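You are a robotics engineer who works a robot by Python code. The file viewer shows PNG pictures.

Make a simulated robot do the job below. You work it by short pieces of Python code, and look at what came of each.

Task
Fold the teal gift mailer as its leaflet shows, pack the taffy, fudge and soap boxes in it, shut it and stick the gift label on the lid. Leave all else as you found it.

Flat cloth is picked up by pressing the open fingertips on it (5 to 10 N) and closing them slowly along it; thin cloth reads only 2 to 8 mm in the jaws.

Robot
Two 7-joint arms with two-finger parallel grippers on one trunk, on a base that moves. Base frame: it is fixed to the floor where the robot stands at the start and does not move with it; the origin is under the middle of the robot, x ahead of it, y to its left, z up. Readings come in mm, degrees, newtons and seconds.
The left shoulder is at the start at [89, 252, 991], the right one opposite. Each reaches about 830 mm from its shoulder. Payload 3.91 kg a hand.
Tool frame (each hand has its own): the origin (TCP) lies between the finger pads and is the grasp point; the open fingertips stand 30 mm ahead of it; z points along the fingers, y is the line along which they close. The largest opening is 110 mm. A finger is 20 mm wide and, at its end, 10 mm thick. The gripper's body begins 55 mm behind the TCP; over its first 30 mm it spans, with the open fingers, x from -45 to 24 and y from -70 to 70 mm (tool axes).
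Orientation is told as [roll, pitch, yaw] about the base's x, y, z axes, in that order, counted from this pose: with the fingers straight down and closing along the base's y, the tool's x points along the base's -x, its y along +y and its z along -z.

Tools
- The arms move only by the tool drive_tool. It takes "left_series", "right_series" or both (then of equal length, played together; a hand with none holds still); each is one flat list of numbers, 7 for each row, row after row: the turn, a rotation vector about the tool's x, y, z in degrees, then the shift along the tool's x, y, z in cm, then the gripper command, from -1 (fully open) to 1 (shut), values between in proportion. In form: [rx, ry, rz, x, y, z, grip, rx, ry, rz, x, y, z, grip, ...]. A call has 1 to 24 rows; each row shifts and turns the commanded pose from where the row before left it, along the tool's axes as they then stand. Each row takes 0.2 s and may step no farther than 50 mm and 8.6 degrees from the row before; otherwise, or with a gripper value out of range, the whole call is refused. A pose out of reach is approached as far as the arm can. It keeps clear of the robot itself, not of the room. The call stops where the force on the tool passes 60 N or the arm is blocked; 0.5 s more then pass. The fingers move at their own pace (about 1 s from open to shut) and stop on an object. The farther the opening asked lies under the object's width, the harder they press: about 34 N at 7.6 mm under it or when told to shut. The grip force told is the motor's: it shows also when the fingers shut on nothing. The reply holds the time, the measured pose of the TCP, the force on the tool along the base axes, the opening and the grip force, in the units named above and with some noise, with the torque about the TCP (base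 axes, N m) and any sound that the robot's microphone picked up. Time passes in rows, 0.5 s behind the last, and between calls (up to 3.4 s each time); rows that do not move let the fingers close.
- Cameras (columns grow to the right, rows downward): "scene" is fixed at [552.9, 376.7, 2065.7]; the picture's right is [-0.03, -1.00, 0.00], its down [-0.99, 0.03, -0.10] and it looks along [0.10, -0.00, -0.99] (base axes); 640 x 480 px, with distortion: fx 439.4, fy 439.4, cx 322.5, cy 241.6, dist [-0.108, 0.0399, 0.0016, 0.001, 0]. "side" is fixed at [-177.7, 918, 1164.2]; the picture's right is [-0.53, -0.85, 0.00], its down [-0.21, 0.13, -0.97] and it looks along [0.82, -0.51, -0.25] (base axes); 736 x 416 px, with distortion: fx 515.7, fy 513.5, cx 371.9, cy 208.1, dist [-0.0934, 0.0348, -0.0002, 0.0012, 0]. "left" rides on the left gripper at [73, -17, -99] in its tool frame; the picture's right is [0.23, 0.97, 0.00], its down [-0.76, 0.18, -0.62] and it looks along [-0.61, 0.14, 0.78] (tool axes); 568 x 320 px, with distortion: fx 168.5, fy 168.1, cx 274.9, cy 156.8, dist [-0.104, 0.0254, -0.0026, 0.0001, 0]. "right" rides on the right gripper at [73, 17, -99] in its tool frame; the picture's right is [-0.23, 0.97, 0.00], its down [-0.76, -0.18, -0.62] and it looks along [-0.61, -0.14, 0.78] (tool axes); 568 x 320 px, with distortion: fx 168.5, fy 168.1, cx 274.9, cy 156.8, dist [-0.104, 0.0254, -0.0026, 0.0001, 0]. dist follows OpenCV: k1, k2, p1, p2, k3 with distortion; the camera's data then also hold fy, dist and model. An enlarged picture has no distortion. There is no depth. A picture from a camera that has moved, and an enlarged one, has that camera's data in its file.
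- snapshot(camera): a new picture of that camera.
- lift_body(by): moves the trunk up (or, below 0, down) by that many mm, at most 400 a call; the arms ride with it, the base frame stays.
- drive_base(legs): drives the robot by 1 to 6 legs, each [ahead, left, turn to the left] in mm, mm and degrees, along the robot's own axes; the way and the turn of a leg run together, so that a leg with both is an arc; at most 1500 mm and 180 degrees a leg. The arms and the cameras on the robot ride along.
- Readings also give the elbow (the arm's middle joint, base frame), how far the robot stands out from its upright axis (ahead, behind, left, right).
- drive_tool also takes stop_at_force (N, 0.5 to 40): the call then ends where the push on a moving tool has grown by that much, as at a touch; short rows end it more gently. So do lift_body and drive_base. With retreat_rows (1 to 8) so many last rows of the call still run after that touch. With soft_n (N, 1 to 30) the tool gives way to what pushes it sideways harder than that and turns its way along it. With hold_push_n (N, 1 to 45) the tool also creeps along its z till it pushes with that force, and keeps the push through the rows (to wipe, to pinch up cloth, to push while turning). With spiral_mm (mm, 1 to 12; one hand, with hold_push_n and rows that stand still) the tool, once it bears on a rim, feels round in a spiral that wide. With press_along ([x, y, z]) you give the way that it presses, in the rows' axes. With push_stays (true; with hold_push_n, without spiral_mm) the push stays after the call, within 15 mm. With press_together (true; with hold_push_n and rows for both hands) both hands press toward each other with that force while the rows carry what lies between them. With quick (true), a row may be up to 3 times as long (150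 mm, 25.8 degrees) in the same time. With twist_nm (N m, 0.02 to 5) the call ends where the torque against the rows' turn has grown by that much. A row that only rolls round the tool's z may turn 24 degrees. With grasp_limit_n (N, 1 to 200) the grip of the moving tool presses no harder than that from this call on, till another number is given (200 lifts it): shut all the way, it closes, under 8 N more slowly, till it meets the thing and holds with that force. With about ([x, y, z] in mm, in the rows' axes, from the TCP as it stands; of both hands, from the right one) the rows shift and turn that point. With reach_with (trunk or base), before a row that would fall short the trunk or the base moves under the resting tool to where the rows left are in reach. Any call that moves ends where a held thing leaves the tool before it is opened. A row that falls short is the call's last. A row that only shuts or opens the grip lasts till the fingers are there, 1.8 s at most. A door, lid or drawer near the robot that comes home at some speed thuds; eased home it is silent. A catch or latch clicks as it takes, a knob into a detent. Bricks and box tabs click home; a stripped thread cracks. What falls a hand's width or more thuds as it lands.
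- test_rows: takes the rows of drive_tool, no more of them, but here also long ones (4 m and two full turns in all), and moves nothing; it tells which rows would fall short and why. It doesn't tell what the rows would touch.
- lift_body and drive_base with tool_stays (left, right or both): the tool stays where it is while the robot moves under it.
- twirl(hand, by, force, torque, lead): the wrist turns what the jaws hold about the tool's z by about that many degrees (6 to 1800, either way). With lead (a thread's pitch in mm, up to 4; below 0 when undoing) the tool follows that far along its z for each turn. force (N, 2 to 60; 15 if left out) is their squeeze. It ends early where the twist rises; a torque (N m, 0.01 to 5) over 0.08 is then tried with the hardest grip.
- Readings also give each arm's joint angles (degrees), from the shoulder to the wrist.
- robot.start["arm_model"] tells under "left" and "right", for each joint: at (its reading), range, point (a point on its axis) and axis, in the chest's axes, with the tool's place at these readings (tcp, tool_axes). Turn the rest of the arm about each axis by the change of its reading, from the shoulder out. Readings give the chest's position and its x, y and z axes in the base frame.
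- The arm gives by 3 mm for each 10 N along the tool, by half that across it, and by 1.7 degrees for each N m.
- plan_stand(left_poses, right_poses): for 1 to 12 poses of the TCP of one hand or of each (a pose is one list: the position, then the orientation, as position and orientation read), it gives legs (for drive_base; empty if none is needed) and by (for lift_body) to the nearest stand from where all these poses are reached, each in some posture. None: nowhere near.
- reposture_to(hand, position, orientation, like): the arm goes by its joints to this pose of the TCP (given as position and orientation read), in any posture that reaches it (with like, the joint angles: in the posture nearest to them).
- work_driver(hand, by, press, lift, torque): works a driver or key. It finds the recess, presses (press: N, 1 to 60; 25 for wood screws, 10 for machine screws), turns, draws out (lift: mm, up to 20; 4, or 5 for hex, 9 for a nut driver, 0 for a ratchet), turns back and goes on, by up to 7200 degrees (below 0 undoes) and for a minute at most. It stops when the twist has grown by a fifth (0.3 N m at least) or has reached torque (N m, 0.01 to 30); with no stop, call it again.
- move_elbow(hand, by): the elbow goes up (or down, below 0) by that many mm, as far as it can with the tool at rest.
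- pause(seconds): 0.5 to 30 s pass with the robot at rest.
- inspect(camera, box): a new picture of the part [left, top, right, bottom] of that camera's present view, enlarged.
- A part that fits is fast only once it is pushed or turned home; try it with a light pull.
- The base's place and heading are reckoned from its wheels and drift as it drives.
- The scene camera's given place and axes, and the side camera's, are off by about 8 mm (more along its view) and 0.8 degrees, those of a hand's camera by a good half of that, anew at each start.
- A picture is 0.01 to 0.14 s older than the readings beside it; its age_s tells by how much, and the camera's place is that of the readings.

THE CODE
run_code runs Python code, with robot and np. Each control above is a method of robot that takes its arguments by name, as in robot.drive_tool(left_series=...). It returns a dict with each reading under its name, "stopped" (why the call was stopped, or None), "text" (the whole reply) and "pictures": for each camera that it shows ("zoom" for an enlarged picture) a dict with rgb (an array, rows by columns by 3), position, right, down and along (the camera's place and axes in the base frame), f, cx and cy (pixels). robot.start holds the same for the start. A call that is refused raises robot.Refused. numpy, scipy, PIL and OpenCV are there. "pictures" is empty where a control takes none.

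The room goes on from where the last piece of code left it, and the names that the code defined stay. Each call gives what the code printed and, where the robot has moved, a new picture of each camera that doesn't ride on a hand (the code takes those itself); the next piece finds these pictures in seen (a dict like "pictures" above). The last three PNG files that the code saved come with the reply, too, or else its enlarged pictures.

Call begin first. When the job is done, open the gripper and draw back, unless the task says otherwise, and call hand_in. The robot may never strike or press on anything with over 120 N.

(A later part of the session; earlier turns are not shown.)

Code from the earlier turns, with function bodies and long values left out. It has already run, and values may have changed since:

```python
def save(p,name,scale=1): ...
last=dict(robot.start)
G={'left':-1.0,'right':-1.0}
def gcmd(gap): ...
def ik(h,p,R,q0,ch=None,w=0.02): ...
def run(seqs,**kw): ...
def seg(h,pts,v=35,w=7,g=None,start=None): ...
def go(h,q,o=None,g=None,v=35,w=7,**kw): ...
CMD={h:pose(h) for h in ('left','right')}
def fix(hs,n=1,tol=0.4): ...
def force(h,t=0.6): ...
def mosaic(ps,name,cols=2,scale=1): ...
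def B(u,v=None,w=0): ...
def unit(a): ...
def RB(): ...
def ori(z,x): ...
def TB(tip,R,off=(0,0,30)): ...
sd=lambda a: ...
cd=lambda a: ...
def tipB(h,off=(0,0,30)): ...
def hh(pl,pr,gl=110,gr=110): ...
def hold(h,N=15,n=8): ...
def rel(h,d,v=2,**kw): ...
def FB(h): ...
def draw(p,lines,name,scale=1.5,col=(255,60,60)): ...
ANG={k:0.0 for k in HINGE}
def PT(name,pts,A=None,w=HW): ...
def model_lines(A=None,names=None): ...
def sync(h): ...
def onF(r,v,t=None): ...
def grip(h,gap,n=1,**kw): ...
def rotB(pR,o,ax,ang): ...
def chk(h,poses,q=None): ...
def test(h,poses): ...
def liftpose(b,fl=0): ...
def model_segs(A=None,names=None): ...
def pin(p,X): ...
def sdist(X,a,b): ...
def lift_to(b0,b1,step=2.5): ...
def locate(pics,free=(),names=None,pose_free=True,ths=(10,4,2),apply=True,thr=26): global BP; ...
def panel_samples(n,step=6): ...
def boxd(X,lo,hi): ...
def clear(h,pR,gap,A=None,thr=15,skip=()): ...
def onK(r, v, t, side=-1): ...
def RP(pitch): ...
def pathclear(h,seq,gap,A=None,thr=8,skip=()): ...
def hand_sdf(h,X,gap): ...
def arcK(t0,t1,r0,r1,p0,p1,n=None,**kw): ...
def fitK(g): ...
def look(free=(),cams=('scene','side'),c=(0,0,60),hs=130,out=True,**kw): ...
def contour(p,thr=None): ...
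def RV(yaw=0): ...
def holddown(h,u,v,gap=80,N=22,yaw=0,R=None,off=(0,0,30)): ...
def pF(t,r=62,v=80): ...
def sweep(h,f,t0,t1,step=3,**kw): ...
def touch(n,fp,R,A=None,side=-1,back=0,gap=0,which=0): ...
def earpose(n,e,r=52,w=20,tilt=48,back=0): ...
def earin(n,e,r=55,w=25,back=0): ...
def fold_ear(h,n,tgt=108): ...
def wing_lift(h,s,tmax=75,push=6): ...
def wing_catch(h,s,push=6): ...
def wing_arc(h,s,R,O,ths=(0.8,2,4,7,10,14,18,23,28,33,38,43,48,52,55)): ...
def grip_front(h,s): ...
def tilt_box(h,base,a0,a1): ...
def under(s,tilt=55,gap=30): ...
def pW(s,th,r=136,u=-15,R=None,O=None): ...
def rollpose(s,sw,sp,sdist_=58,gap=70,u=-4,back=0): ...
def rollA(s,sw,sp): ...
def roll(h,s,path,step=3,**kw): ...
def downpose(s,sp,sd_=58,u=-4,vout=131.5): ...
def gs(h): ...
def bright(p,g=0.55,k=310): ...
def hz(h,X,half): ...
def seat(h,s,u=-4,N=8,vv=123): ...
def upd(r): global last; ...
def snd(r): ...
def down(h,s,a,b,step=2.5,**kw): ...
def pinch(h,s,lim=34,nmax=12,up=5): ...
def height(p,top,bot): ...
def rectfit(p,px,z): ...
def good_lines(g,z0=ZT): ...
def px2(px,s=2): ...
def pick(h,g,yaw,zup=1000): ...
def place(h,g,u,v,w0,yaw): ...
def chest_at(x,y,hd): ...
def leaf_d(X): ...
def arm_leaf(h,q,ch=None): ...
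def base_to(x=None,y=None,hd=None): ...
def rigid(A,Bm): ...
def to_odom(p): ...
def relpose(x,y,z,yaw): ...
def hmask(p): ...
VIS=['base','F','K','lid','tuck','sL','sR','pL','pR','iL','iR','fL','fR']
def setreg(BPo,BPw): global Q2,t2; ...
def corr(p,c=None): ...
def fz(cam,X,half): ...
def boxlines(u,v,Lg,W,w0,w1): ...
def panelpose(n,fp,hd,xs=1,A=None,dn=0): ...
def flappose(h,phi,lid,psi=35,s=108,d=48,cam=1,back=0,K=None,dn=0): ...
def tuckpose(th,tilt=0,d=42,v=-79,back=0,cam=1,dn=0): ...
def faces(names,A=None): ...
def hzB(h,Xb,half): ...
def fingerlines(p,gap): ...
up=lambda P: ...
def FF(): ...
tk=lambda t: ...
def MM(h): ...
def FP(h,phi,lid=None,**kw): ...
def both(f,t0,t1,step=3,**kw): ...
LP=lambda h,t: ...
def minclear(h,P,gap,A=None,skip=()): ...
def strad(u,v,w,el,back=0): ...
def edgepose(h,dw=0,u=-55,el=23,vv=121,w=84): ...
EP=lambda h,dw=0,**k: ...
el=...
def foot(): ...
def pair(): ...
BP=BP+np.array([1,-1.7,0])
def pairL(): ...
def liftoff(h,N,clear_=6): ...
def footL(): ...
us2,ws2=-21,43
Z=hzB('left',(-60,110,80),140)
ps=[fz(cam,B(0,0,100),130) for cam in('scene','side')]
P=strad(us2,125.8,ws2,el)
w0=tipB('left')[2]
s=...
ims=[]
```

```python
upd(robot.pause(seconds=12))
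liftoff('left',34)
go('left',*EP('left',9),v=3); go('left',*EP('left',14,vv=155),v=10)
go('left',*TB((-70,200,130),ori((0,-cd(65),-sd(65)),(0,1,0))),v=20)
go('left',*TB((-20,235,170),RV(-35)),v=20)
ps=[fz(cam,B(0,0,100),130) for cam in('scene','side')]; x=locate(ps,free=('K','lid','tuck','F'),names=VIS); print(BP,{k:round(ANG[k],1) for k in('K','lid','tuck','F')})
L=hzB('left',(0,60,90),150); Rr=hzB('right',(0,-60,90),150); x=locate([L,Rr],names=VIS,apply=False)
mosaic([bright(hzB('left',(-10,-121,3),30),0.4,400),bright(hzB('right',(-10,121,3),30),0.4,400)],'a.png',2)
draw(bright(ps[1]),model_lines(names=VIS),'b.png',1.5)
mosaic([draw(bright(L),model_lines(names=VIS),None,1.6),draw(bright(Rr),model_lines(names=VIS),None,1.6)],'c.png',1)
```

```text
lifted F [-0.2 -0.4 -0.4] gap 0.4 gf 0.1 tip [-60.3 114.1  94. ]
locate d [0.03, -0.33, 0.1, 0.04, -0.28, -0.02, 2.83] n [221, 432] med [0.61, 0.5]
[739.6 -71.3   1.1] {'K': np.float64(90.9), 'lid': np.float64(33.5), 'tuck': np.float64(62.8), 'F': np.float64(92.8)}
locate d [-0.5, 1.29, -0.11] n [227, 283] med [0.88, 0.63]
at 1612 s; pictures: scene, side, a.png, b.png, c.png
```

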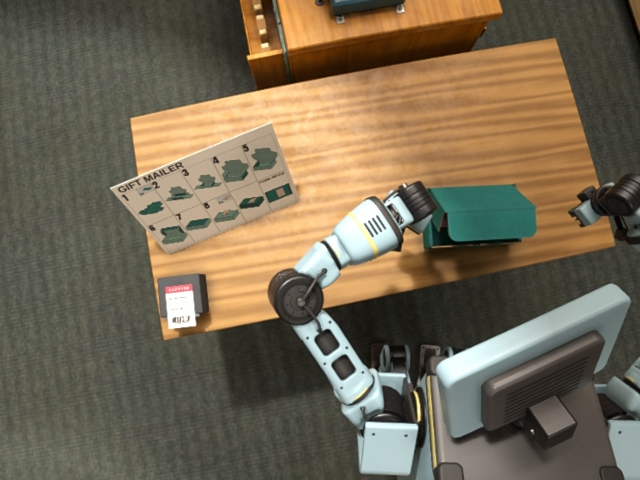

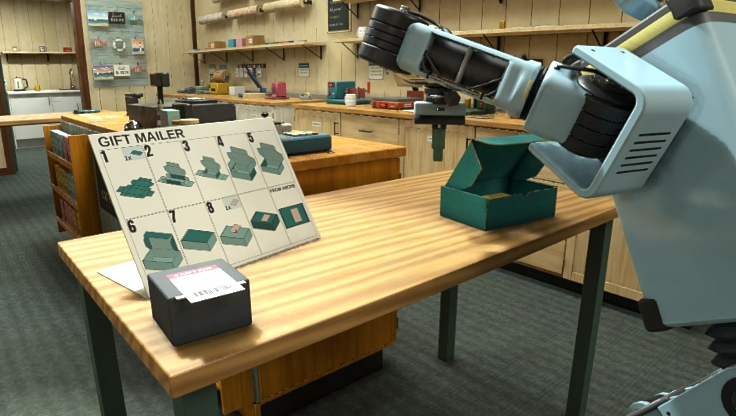

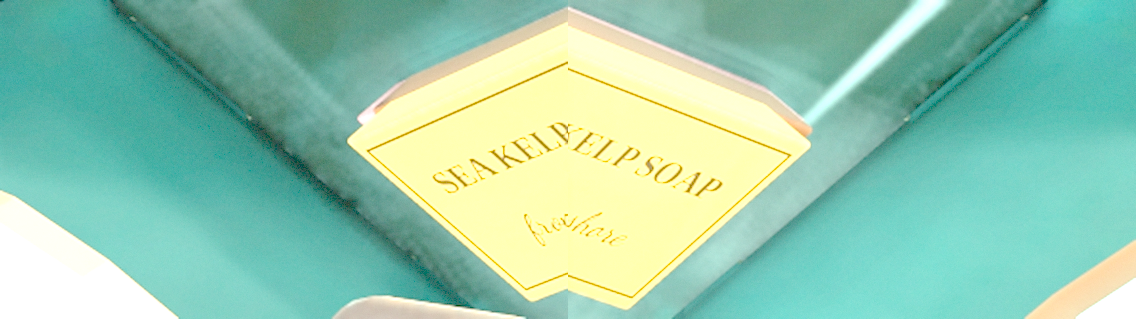

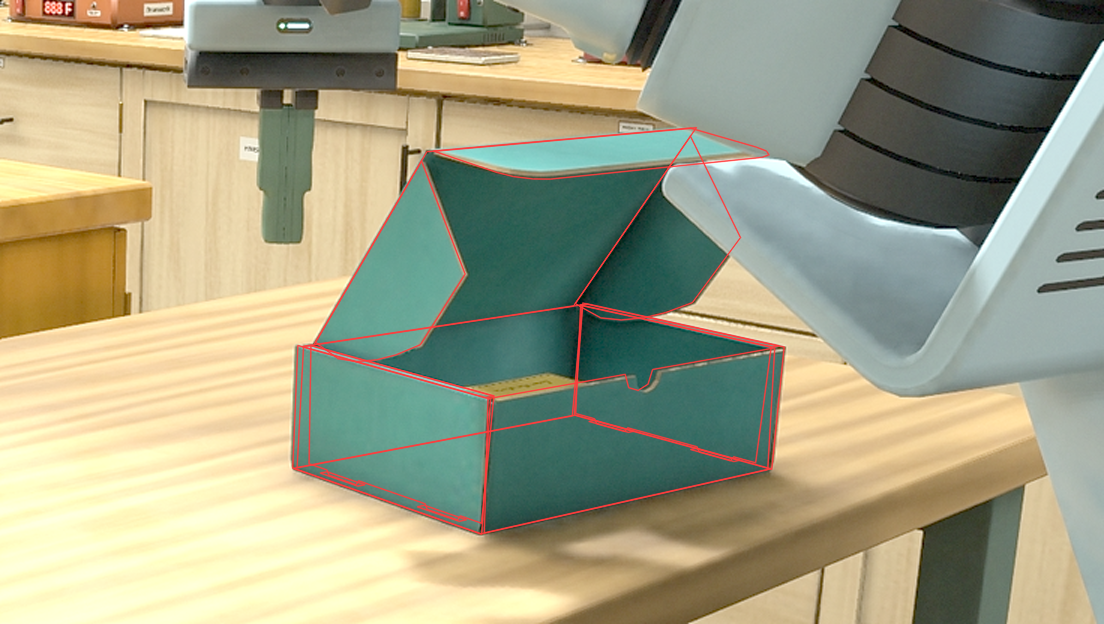

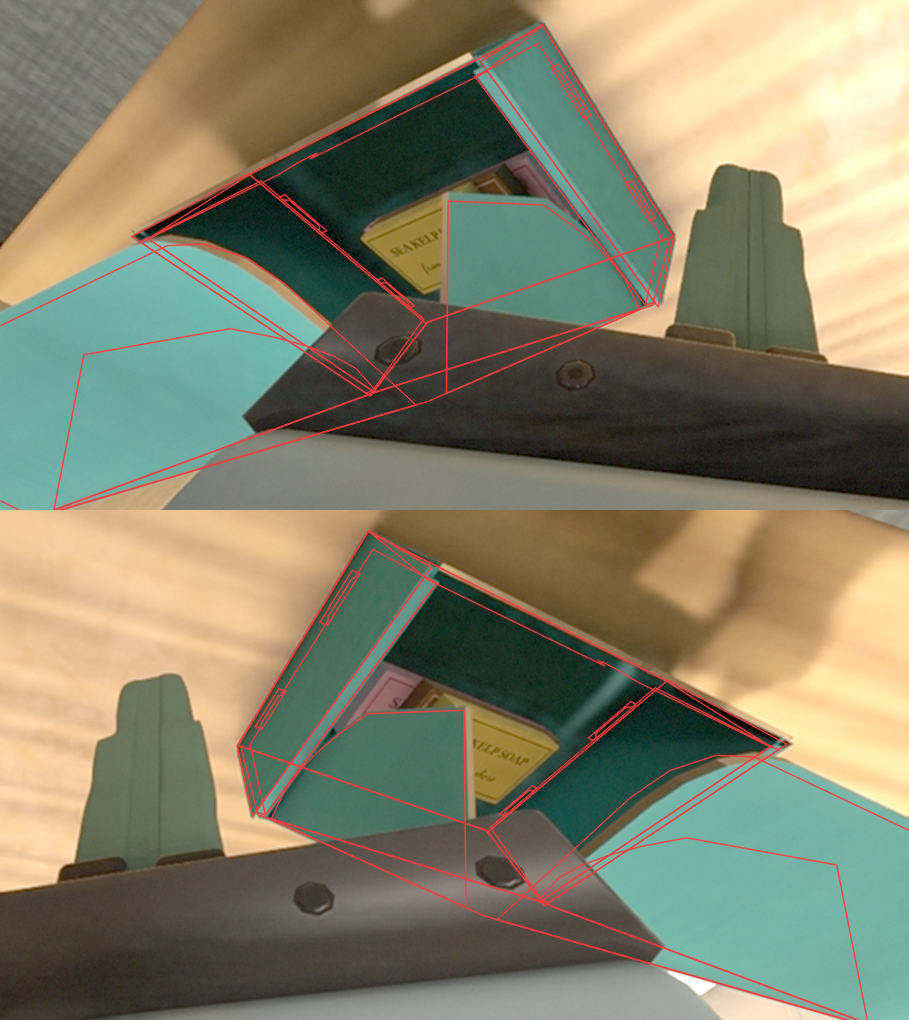

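```python
ANG['F']=88.5; ANG['K']=90.5; ANG['lid']=33.8; ANG['tuck']=61; ANG['fL']=ANG['fR']=88; BP=BP+np.array([-0.3,0.7,0])
def AV(gam,th): return {'lid':180-ANG['K']-gam,'tuck':th}
def vpose(gam,th,dl=28,dt=42,v=-20,back=0):
    A=AV(gam,th); a=PT('lid',[(319-dl,v,0)],A)[0]; b=PT('tuck',[(319+dt,v,0)],A)[0]
    y=unit(a-b); z=np.array([y[2],0,-y[0]]); gap=np.linalg.norm(a-b)
    return (*TB((a+b)/2-z*back,ori(z,(0,-1,0))),gap)
q=np.array(last['right_joint angles'])
for gam,th in[(55.7,61),(45,61),(30,61),(29.5,80),(29,107),(21,105)]:
    p,R,gap=vpose(gam,th); q,e=ik('right',p,R,q); z=RB().T@R[:,2]
    tip=PT('tuck',[(391,0,0)],AV(gam,th))[0]
    print(gam,th,'gap',round(gap,1),'elev',round(np.degrees(np.arctan2(-z[2],z[0]))),'tuck tip',np.round(tip[[0,2]],1),np.round(q),round(e,1),minclear('right',(p,R),gap,AV(gam,th),skip=[('fing','lid'),('fing','tuck')])[:2])
test('right',[TB((-20,-150,260),RV(90)),vpose(55.7,61,back=40)[:2],vpose(55.7,61)[:2],vpose(30,61)[:2],vpose(29,107)[:2],vpose(21,105)[:2]])
def stoppose(du=0,v=-10,w=58,lean=35):
    R=ori((0,-sd(lean),-cd(lean)),(0,1,0)); return TB((82.85+10+du,v,w),R)
for lean in(35,45):
  P=stoppose(lean=lean); chk('left',[P]); print(minclear('left',P,0,AV(30,61),skip=[('fing','K')]),[round(hh(P,vpose(g,t)[:2],0,60)) for g,t in[(30,61),(29,107)]])
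```

```text
55.7 61 gap 62.1 elev 109 tuck tip [-80.3 206. ] [ 129.    5.  -90.   56.  112. -109.  -41.] 0.0 [(60.8, 'body-lid'), (60.8, 'body-tuck')]
45 61 gap 62.1 elev 98 tuck tip [-100.8  173.9] [129.  14. -90.  78. 106. -98. -30.] 0.0 [(60.8, 'body-lid'), (60.8, 'body-tuck')]
30 61 gap 62.1 elev 83 tuck tip [-118.9  123.7] [128.  20. -92. 100.  92. -88. -16.] 0.0 [(58.7, 'fing-F'), (60.8, 'body-lid')]
29.5 80 gap 56.1 elev 70 tuck tip [-104.   103.7] [128.  23. -94. 110.  78. -84.  -7.] 0.0 [(43.6, 'fing-F'), (56.3, 'body-lid')]
29 107 gap 45.2 elev 51 tuck tip [-74.1  87. ] [127.  24. -99. 122.  54. -85.   7.] 0.0 [(29.9, 'fing-F'), (51.2, 'body-lid')]
21 105 gap 46.1 elev 45 tuck tip [-76.   65.7] [ 124.   23. -103.  126.   42.  -87.   13.] 0.0 [(8.0, 'fing-F'), (51.5, 'body-lid')]
every row is in reach
left [832. -62. 883.] [113.  13. -93.  57. 114. -58. -49.] 0.0 elbow [ 605.  255. 1074.]
[(-2.3, 'fing-lid'), (5.0, 'body-lid'), (16.5, 'cam-fL')] [65, 64]
left [832. -58. 879.] [108.  17. -87.  59. 117. -54. -56.] 0.0 elbow [ 598.  278. 1047.]
[(-3.3, 'body-lid'), (-2.3, 'fing-lid'), (-0.1, 'cam-pL')] [74, 74]
at 1612 s; pictures: scene, side
```

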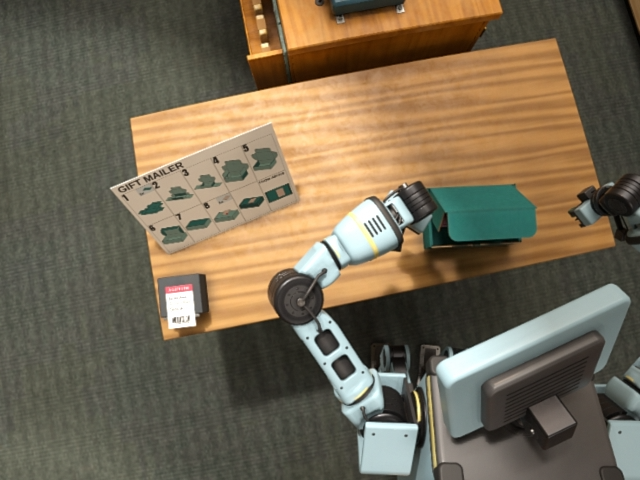

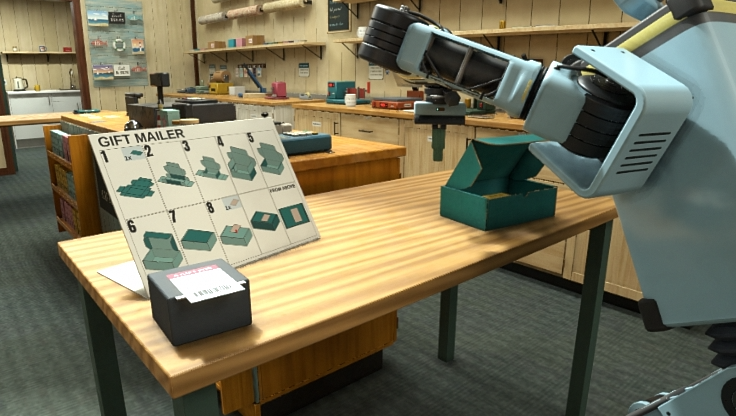

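```python
p,R,gap=vpose(55.7,61,back=30)
s=seg('right',[TB((-20,-190,250),RV(80)),TB((-15,-100,255),R),(p,R)],v=25,g=gcmd(gap)); print(pathclear('right',s,gap,thr=12))
run({'right':s}); fix('right'); go('right',*vpose(55.7,61,back=4)[:2],v=6); fix('right'); print(gs('right'))
Rr=hzB('right',(-10,-60,200),110); draw(bright(Rr),model_lines(names=VIS),'c.png',1.6)
go('right',*vpose(55.7,61)[:2],v=2)
for g0,g1 in[(55.7,48),(48,39),(39,30)]:
    r=sweep('right',lambda g:vpose(g,61)[:2],g0,g1,step=1.5); print(g1,force('right'),gs('right'))
ANG.update(AV(30,61))
ps=[fz(cam,B(0,0,100),130) for cam in('scene','side')]; x=locate(ps,free=('K','lid','tuck'),names=VIS,apply=False)
draw(bright(ps[0]),model_lines(names=VIS),'a.png',1.5); draw(bright(ps[1]),model_lines(names=VIS),'b.png',1.5)
```

```text
[]
F [ 0.   0.5 -0.6] gap 61.8 gf 0.0 tip [-19.1 -16.7 202.4]
48 [0.  0.2 0. ] F [0.  0.2 0. ] gap 61.7 gf 0.2 tip [-35.7 -17.5 184.5]
39 [1.7 0.  2.1] F [ 1.7 -0.   2.1] gap 62.2 gf 0.5 tip [-49.3 -18.3 167.3]
30 [ 0.4 -2.2  1.6] F [ 0.4 -2.2  1.6] gap 62.2 gf 0.2 tip [-62.7 -18.4 144.2]
locate d [-0.17, 0.24, -0.05, 0.17, 0.05, -0.33] n [183, 422] med [0.37, 0.51]
at 1626 s; pictures: scene, side, c.png, a.png, b.png
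```

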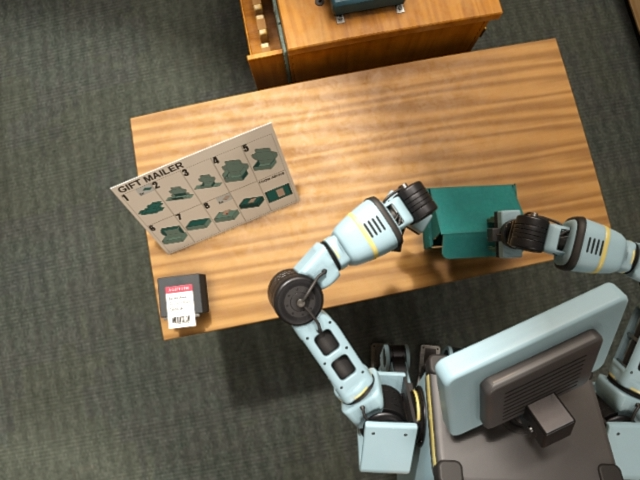

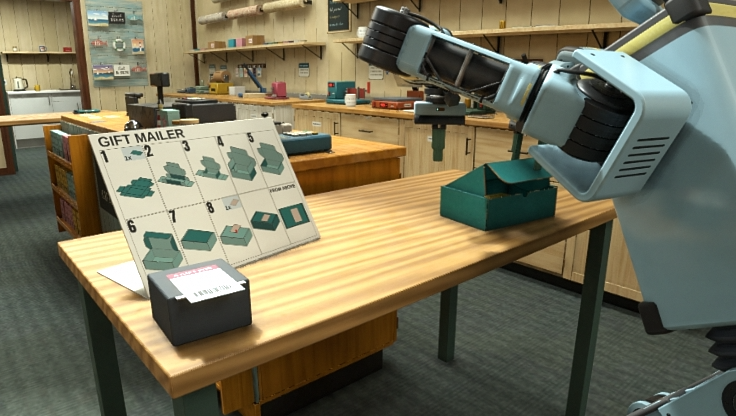

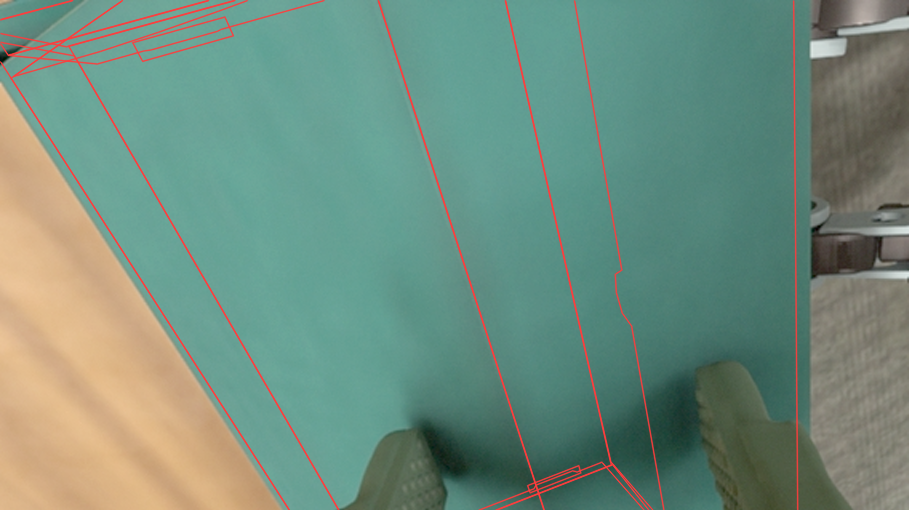

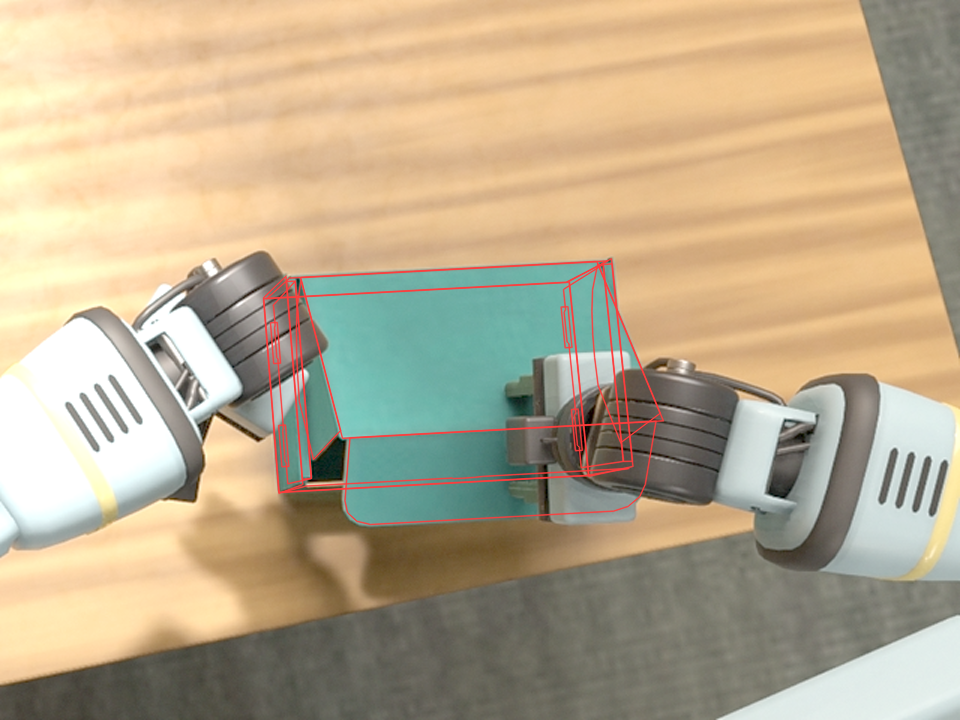

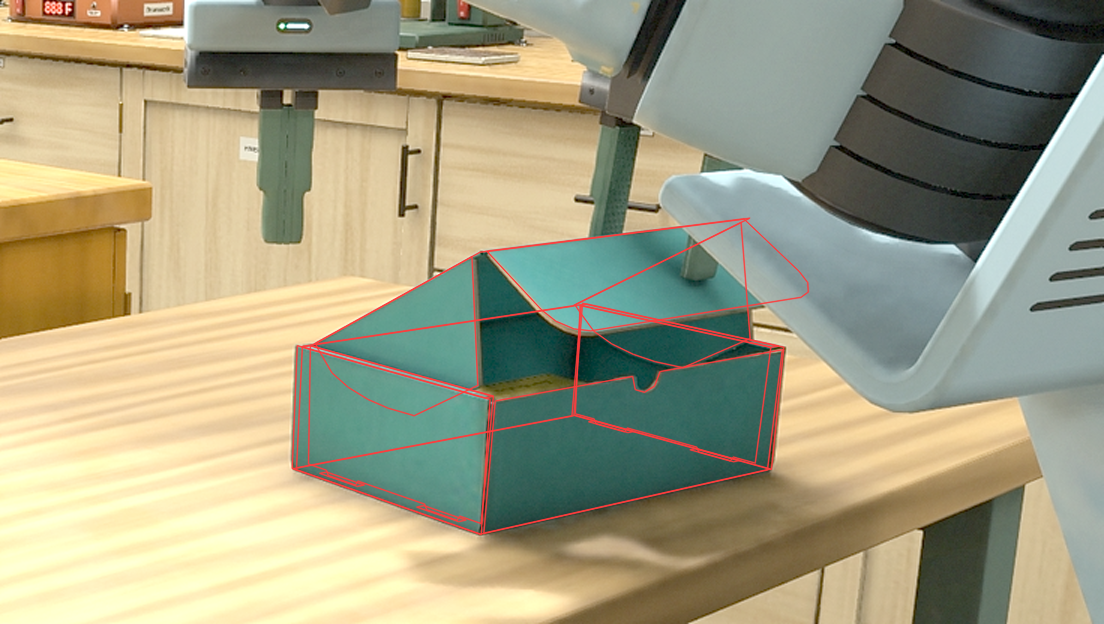

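```python
def stoppose(du=0,v=-12,w=60,lean=30,back=10):
    z=unit((-sd(back),-sd(lean),-cd(lean))); R=ori(z,(0,1,0))
    Rb=RB().T@R; hcl=10*abs(Rb[0,0])+10*abs(Rb[0,1])
    return TB((82.6+hcl+du,v,w),R)
P=stoppose(6); P1=stoppose(8,v=20,w=130)
s=seg('left',[TB((60,170,190),RV(-80)),P1,P],v=25,g=1.); print(pathclear('left',s,0,thr=5)); print(min(hh(x[:2],CMD['right'],0,62) for x in s)); chk('left',s[::4]+[P]); print(minclear('left',stoppose(0),0))
test('left',[TB((60,170,190),RV(-80)),P1,P])
```

```text
[]
82.78408419007623
left [ 727.  155. 1003.] [ 145.   39. -111.   97.  109.  -84.   18.] 0.0 elbow [ 542.  400. 1215.]
left [ 773.  118. 1014.] [ 141.   29. -107.   82.  110.  -87.  -12.] 0.0 elbow [ 569.  350. 1209.]
left [ 810.   62. 1002.] [ 135.   21. -102.   66.  113.  -85.  -33.] 0.0 elbow [ 592.  301. 1181.]
left [838. -15. 965.] [124.  10. -94.  45. 120. -81. -47.] 0.0 elbow [ 607.  238. 1127.]
left [844. -58. 903.] [117.   1. -93.  30. 122. -79. -56.] 0.0 elbow [ 603.  182. 1086.]
left [844. -66. 886.] [115.  -2. -93.  26. 121. -78. -58.] 0.0 elbow [ 600.  166. 1076.]
[(1.1, 'fing-K'), (2.0, 'fing-lid'), (27.2, 'body-lid')]
every row is in reach
at 1626 s; pictures: scene, side
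```

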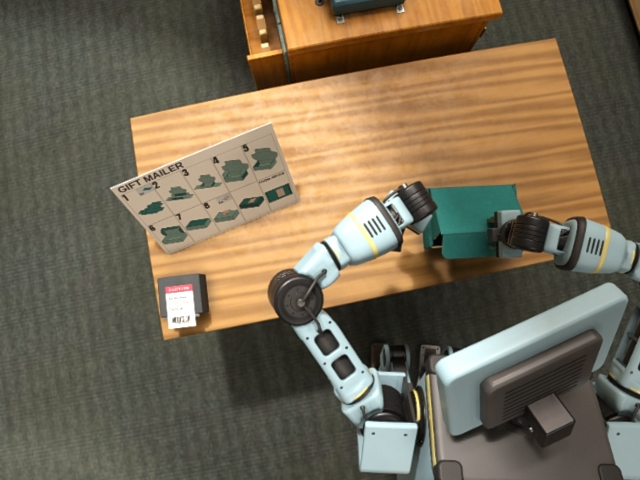

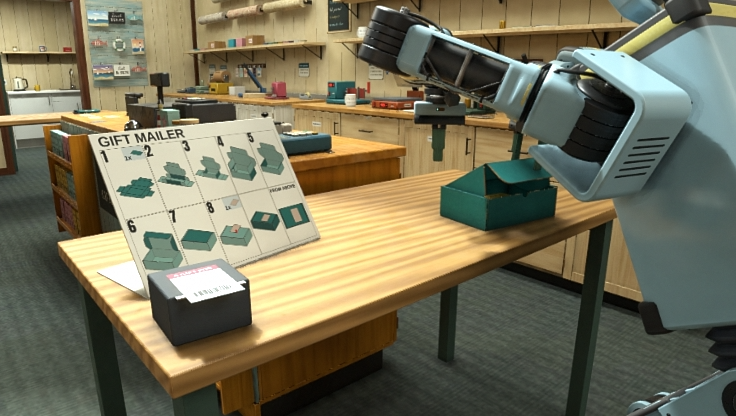

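```python
SP=lambda du=0,**k:stoppose(du,lean=35,back=7,**k)
s=seg('left',[TB((60,170,190),RV(-80)),SP(8,v=20,w=130),SP(6)],v=25,g=1.); assert not pathclear('left',s,0,thr=4)
run({'left':s}); fix('left'); go('left',*SP(0.5),v=2); fix('left'); print(gs('left'))
def vmove(g0,t0,g1,t1,n=6,**kw):
    gap=vpose(g1,t1)[2]; seq=[(*vpose(g0+(g1-g0)*i/n,t0+(t1-t0)*i/n)[:2],gcmd(gap) if i>=n//2 else G['right']) for i in range(1,n+1)]
    r=run({'right':seq},**kw); return r
for t0,t1 in[(61,76),(76,88)]:
    vmove(30,t0,30,t1); print(t1,force('right'),gs('right'),'L',FB('left'))
ANG.update(AV(30,88))
ps=[fz(cam,B(-40,0,90),100) for cam in('scene','side')]; x=locate(ps,free=('K','lid','tuck'),names=VIS,apply=False)
draw(bright(ps[0]),model_lines(names=VIS),'a.png',1.5); draw(bright(ps[1]),model_lines(names=VIS),'b.png',1.5)
Rr=hzB('right',(-85,-60,100),110); draw(bright(Rr),model_lines(names=['F','tuck','lid']),'c.png',1.6)
```

```text
F [0.5 0.3 0.9] gap 0.4 gf 0.2 tip [ 93.  -10.   60.8]
76 [-1.7 -0.6  2.4] F [-1.7 -0.6  2.4] gap 57.6 gf 0.7 tip [-60.3 -18.8 140.3] L [ 0.7  0.2 -0.5]
88 [-2.7  0.   2.3] F [-2.7  0.   2.3] gap 53.4 gf 1.4 tip [-55.6 -18.3 136.2] L [ 1.8 -0.2  0.1]
locate d [0.05, -0.22, 0.42, 0.3, 1.07, -3.49] n [219, 592] med [0.32, 0.4]
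at 1637 s; pictures: scene, side, a.png, b.png, c.png
```

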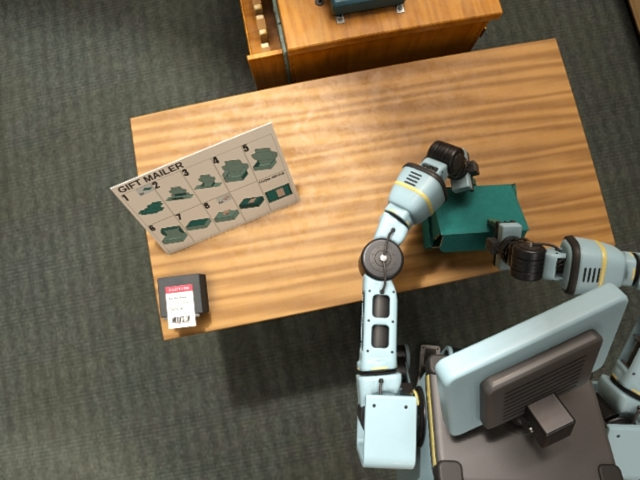

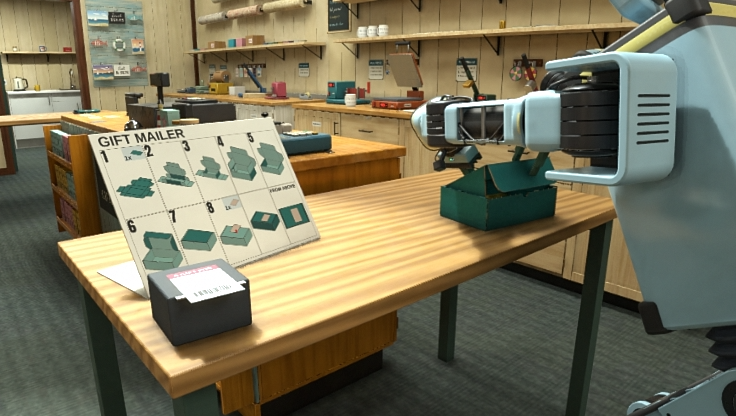

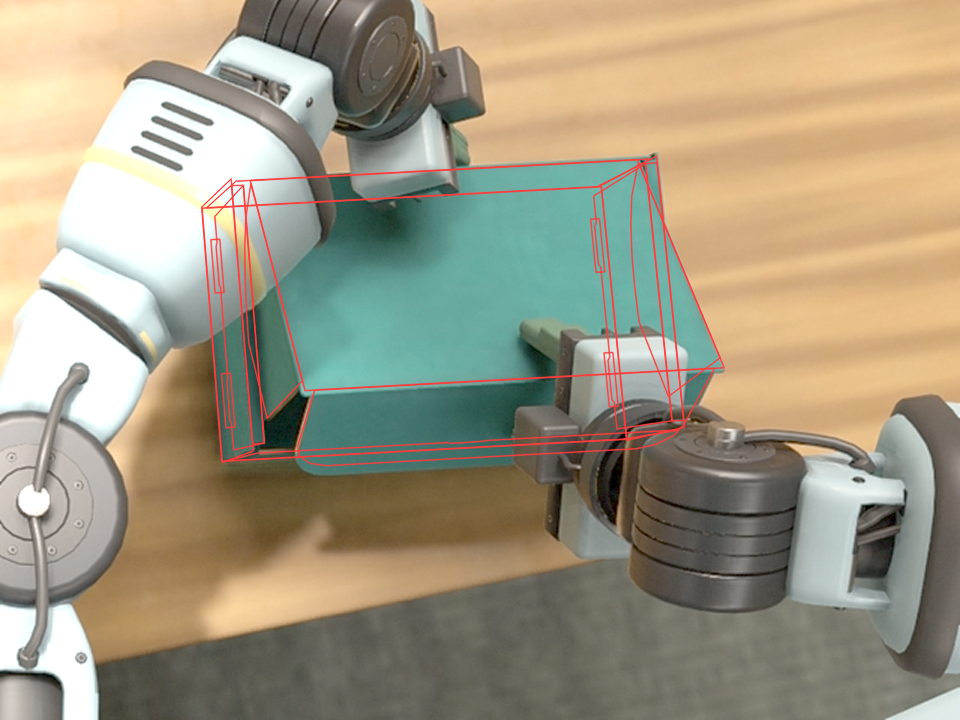

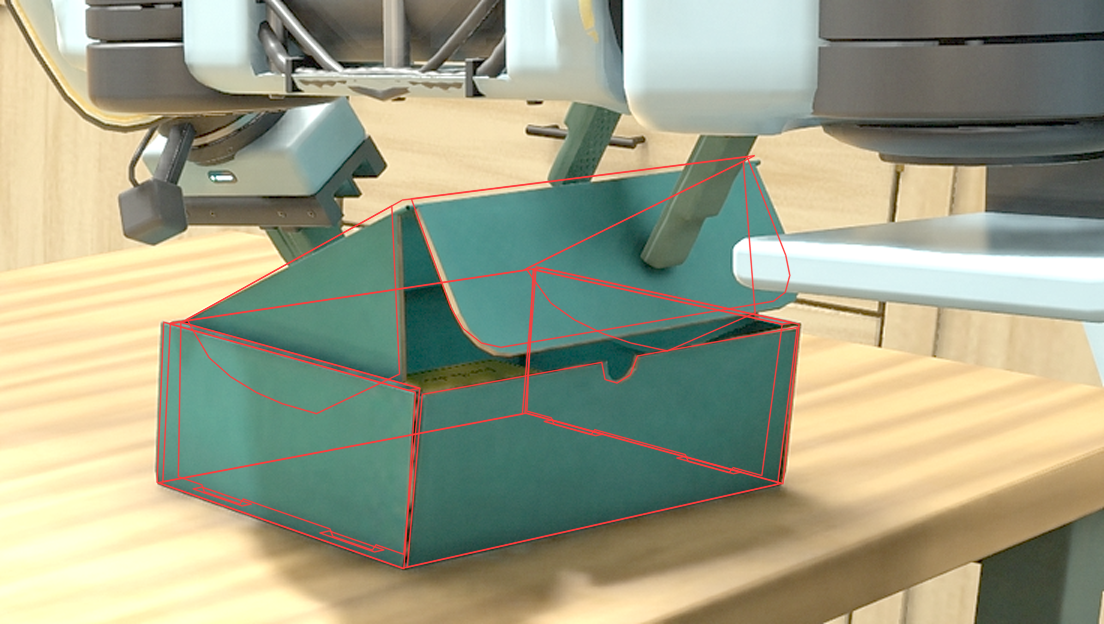

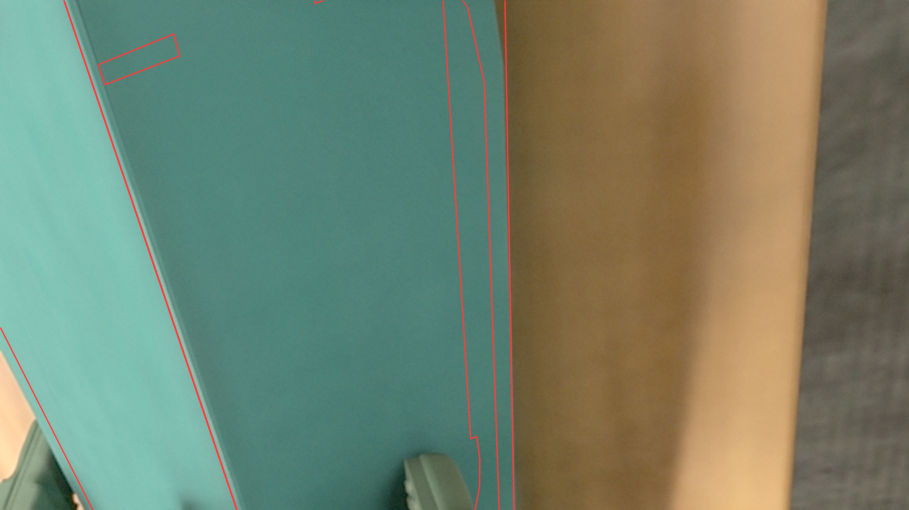

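```python
for t0,t1 in[(88,98),(98,108)]:
    vmove(30,t0,30,t1); print(t1,force('right'),gs('right'),'L',FB('left'))
ANG.update(AV(29.5,105))
ps=[fz(cam,B(-40,0,90),100) for cam in('scene','side')]; x=locate(ps,free=('K','lid','tuck'),names=VIS,apply=False)
draw(bright(ps[0]),model_lines(names=VIS),'a.png',1.5); draw(bright(ps[1]),model_lines(names=VIS),'b.png',1.5)
Rr=hzB('right',(-80,-70,85),110); draw(bright(Rr),model_lines(names=['F','tuck','lid']),'c.png',1.6)
```

```text
98 [-4.3 -1.4  2.2] F [-4.3 -1.3  2.2] gap 50.0 gf 0.7 tip [-52.9 -18.2 134.9] L [ 1.6 -0.3  0.2]
108 [-4.1 -0.3  1.8] F [-4.1 -0.2  1.8] gap 45.5 gf 0.6 tip [-50.5 -18.3 134.6] L [ 3.3  0.5 -0.5]
locate d [0.6, -0.03, 0.44, -0.0, 1.23, -3.36] n [210, 551] med [0.3, 0.47]
at 1641 s; pictures: scene, side, a.png, b.png, c.png
```

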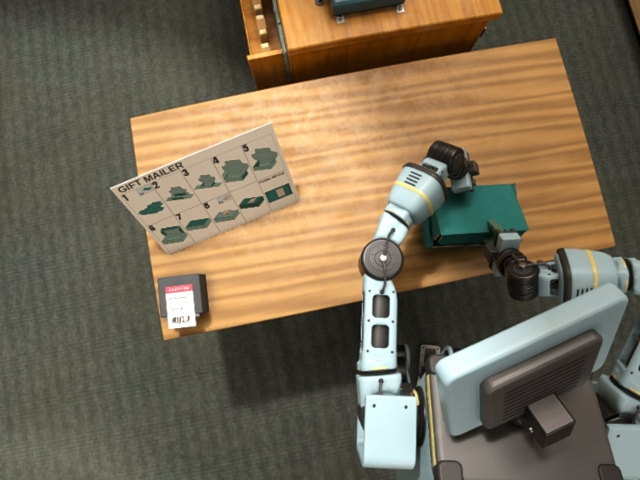

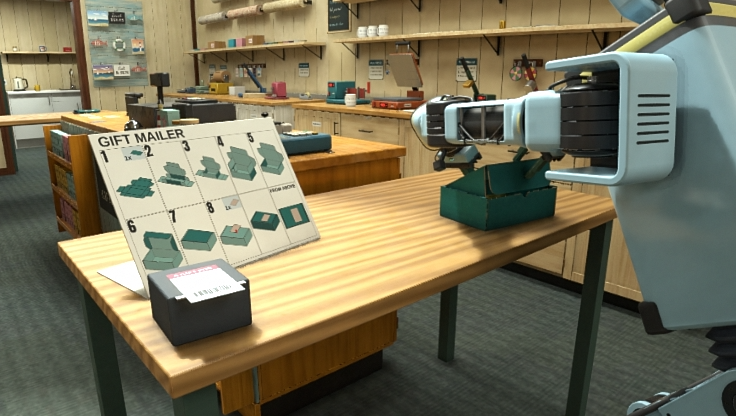

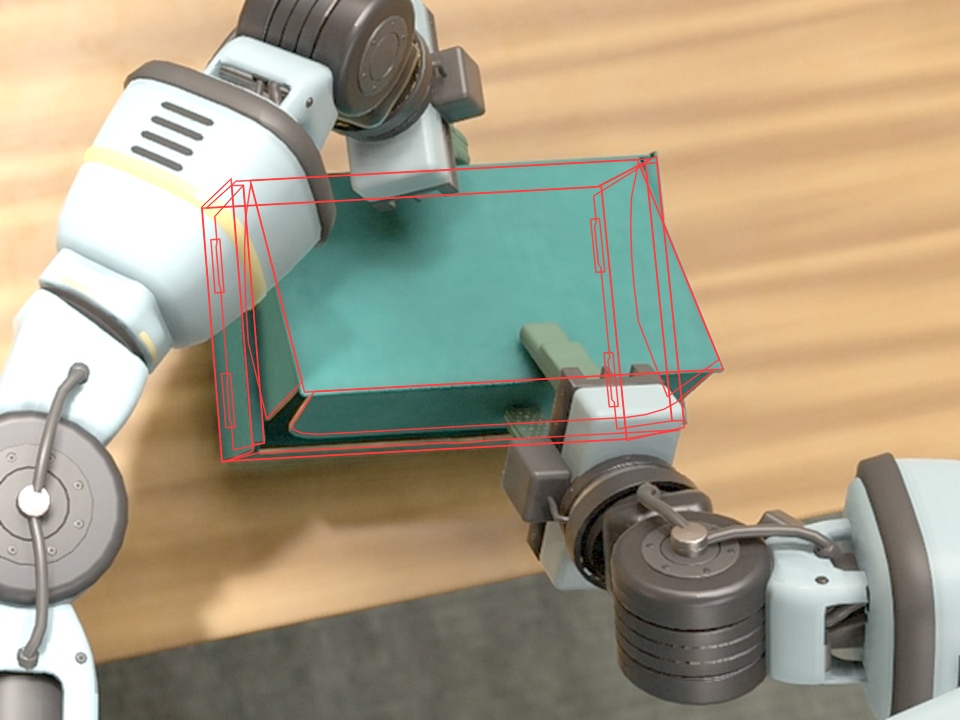

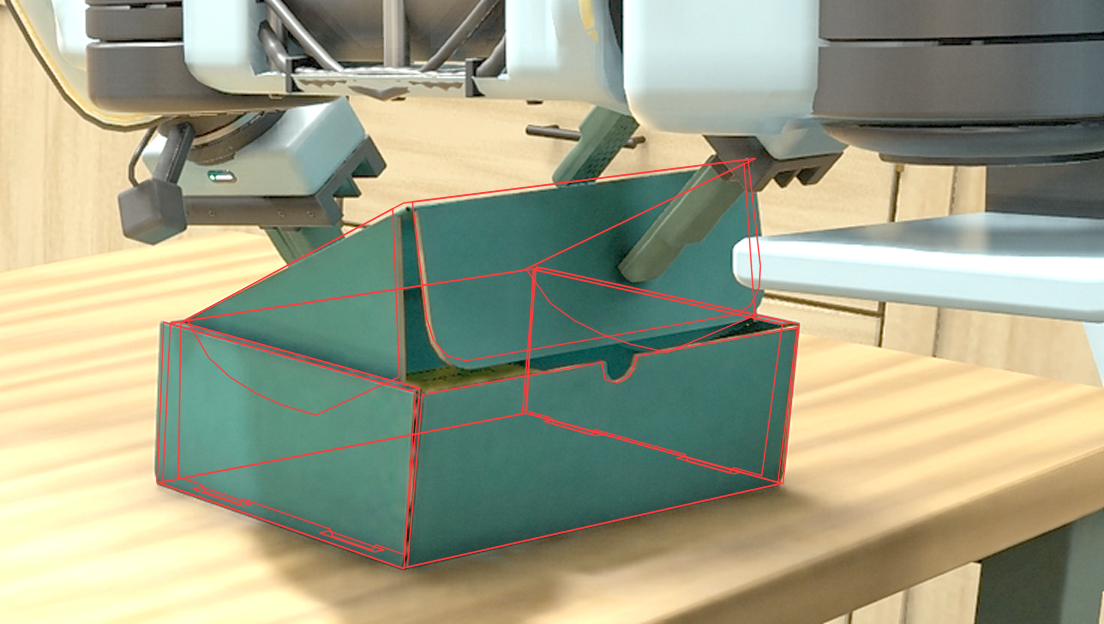

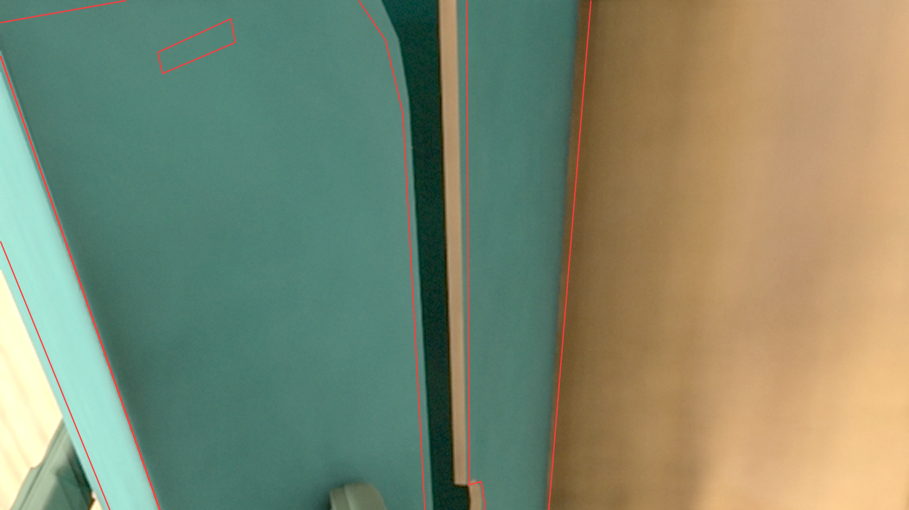

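```python
seq=[(*vpose(30-(30-26)*i/5,108+2.5*min(1,i/2))[:2],G['right']) for i in range(1,6)]
r=run({'right':seq}); print(gs('right'),'L',FB('left'))
Rr1=hzB('right',(-80,-70,85),110)
seq=[(*vpose(26-(26-22)*i/5,110.5-3*i/5)[:2],G['right']) for i in range(1,6)]
r=run({'right':seq},stop_at_force=5); print(gs('right'),'L',FB('left'))
ANG.update(AV(21,102))
ps=[fz(cam,B(-40,0,90),100) for cam in('scene','side')]; x=locate(ps,free=('K','lid','tuck'),names=VIS,apply=False)
draw(bright(ps[1]),model_lines(names=VIS),'b.png',1.5)
Rr=hzB('right',(-80,-70,85),110); mosaic([bright(Rr1),bright(Rr)],'c.png',2)
```

```text
F [-2.  -2.   1.5] gap 45.4 gf 0.3 tip [-52.4 -18.9 124.6] L [2.4 0.5 0. ]
F [-2.2 -0.9  2. ] gap 45.0 gf 0.1 tip [-56.7 -17.3 115.7] L [3.  0.7 0.9]
locate d [0.6, -0.04, 0.41, -0.01, -0.1, 0.29] n [213, 540] med [0.43, 0.45]
at 1644 s; pictures: scene, side, b.png, c.png
```

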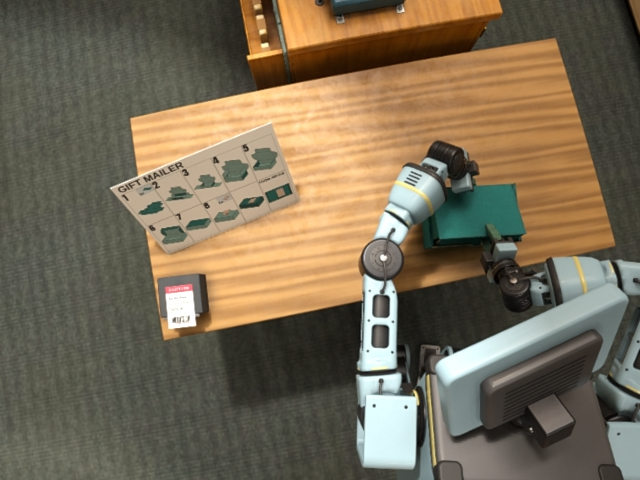

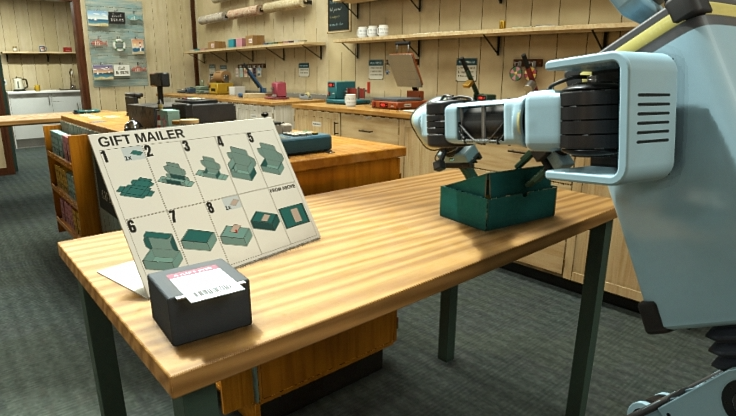

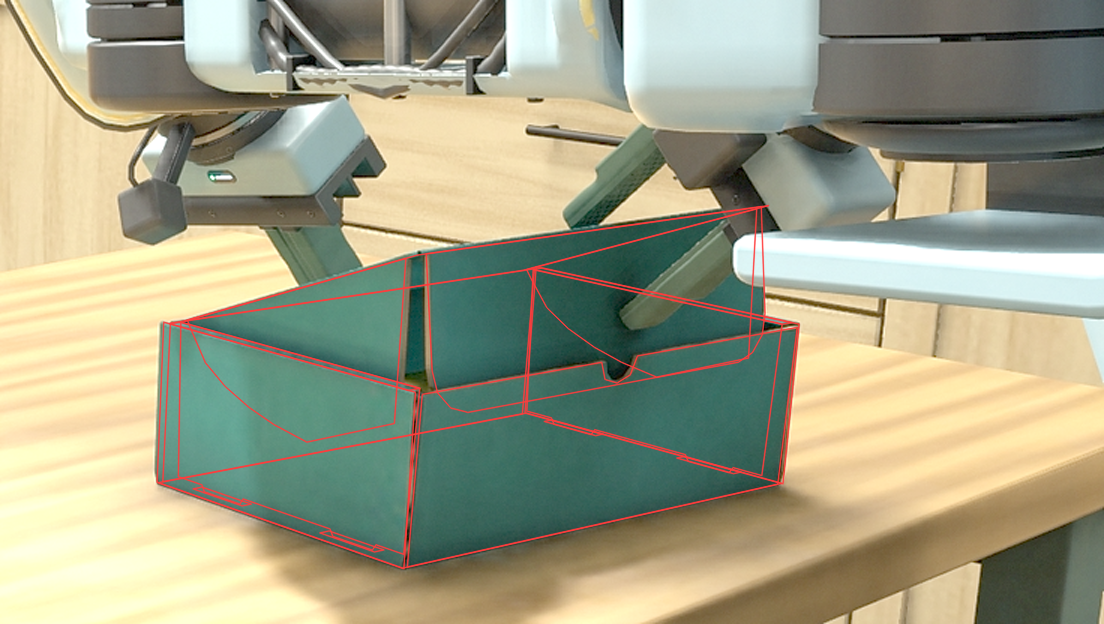

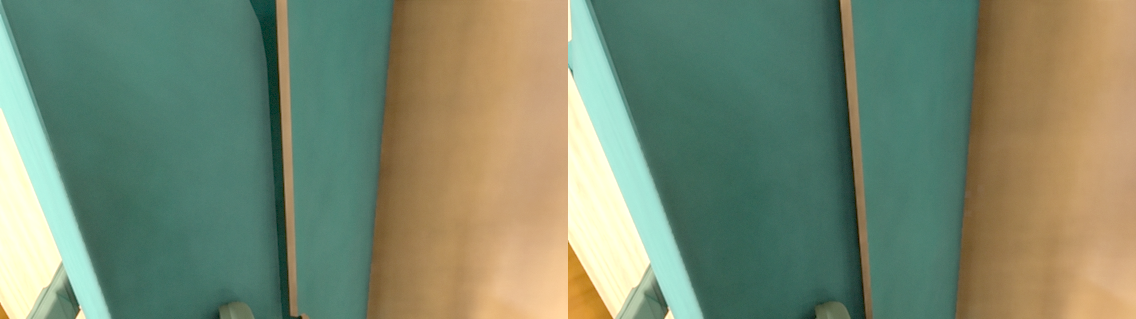

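```python
def upose(gam,el_,gap=45.4,dl=28,v=-20):
    a=PT('lid',[(319-dl,v,0)],AV(gam,100))[0]
    return TB(a,ori((cd(el_),0,-sd(el_)),(0,-1,0)),(0,-gap/2,30))
z=RB().T@CMD['right'][1][:,2]; el0=np.degrees(np.arctan2(-z[2],z[0])); print(el0,np.round(CMD['right'][0]-upose(22,el0)[0],1))
n=8; run({'right':[(*upose(22-2*i/n,el0+(75-el0)*i/n),G['right']) for i in range(1,n+1)]}); print(force('right'),gs('right'),'L',FB('left'))
for g0,g1 in[(20,12),(12,5)]:
    r=sweep('right',lambda g:upose(g,75),g0,g1,step=1,stop_at_force=9); print(g1,force('right'),gs('right'),'L',FB('left'))
    if r['stopped']: break
ANG.update(AV(5,92))
ps=[fz(cam,B(-40,0,70),100) for cam in('scene','side')]; x=locate(ps,free=('K','lid'),names=['base','F','K','lid','sL','sR','pL','pR'],apply=False)
save(bright(ps[0]),'a.png',1.5); save(bright(ps[1]),'b.png',1.5)
```

```text
43.72227540284529 [0.1 0.  0.1]
[-0.4 -0.7 -0.8] F [-0.4 -0.7 -0.8] gap 45.0 gf 0.1 tip [-63.2 -18.3 121.4] L [ 0.1  0.3 -0.2]
12 [-0.6  0.4  3.3] F [-0.6  0.4  3.3] gap 45.1 gf 0.6 tip [-68.4 -18.4 104.5] L [0.3 0.6 0. ]
5 [ 0.1 -0.4  1.7] F [ 0.1 -0.4  1.7] gap 45.0 gf 0.1 tip [-69.3 -17.4  88.4] L [0.1 0.3 0.6]
locate d [-1.05, -0.06, 0.42, 0.98, -1.09] n [176, 465] med [1.05, 0.37]
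at 1652 s; pictures: scene, side, a.png, b.png
```

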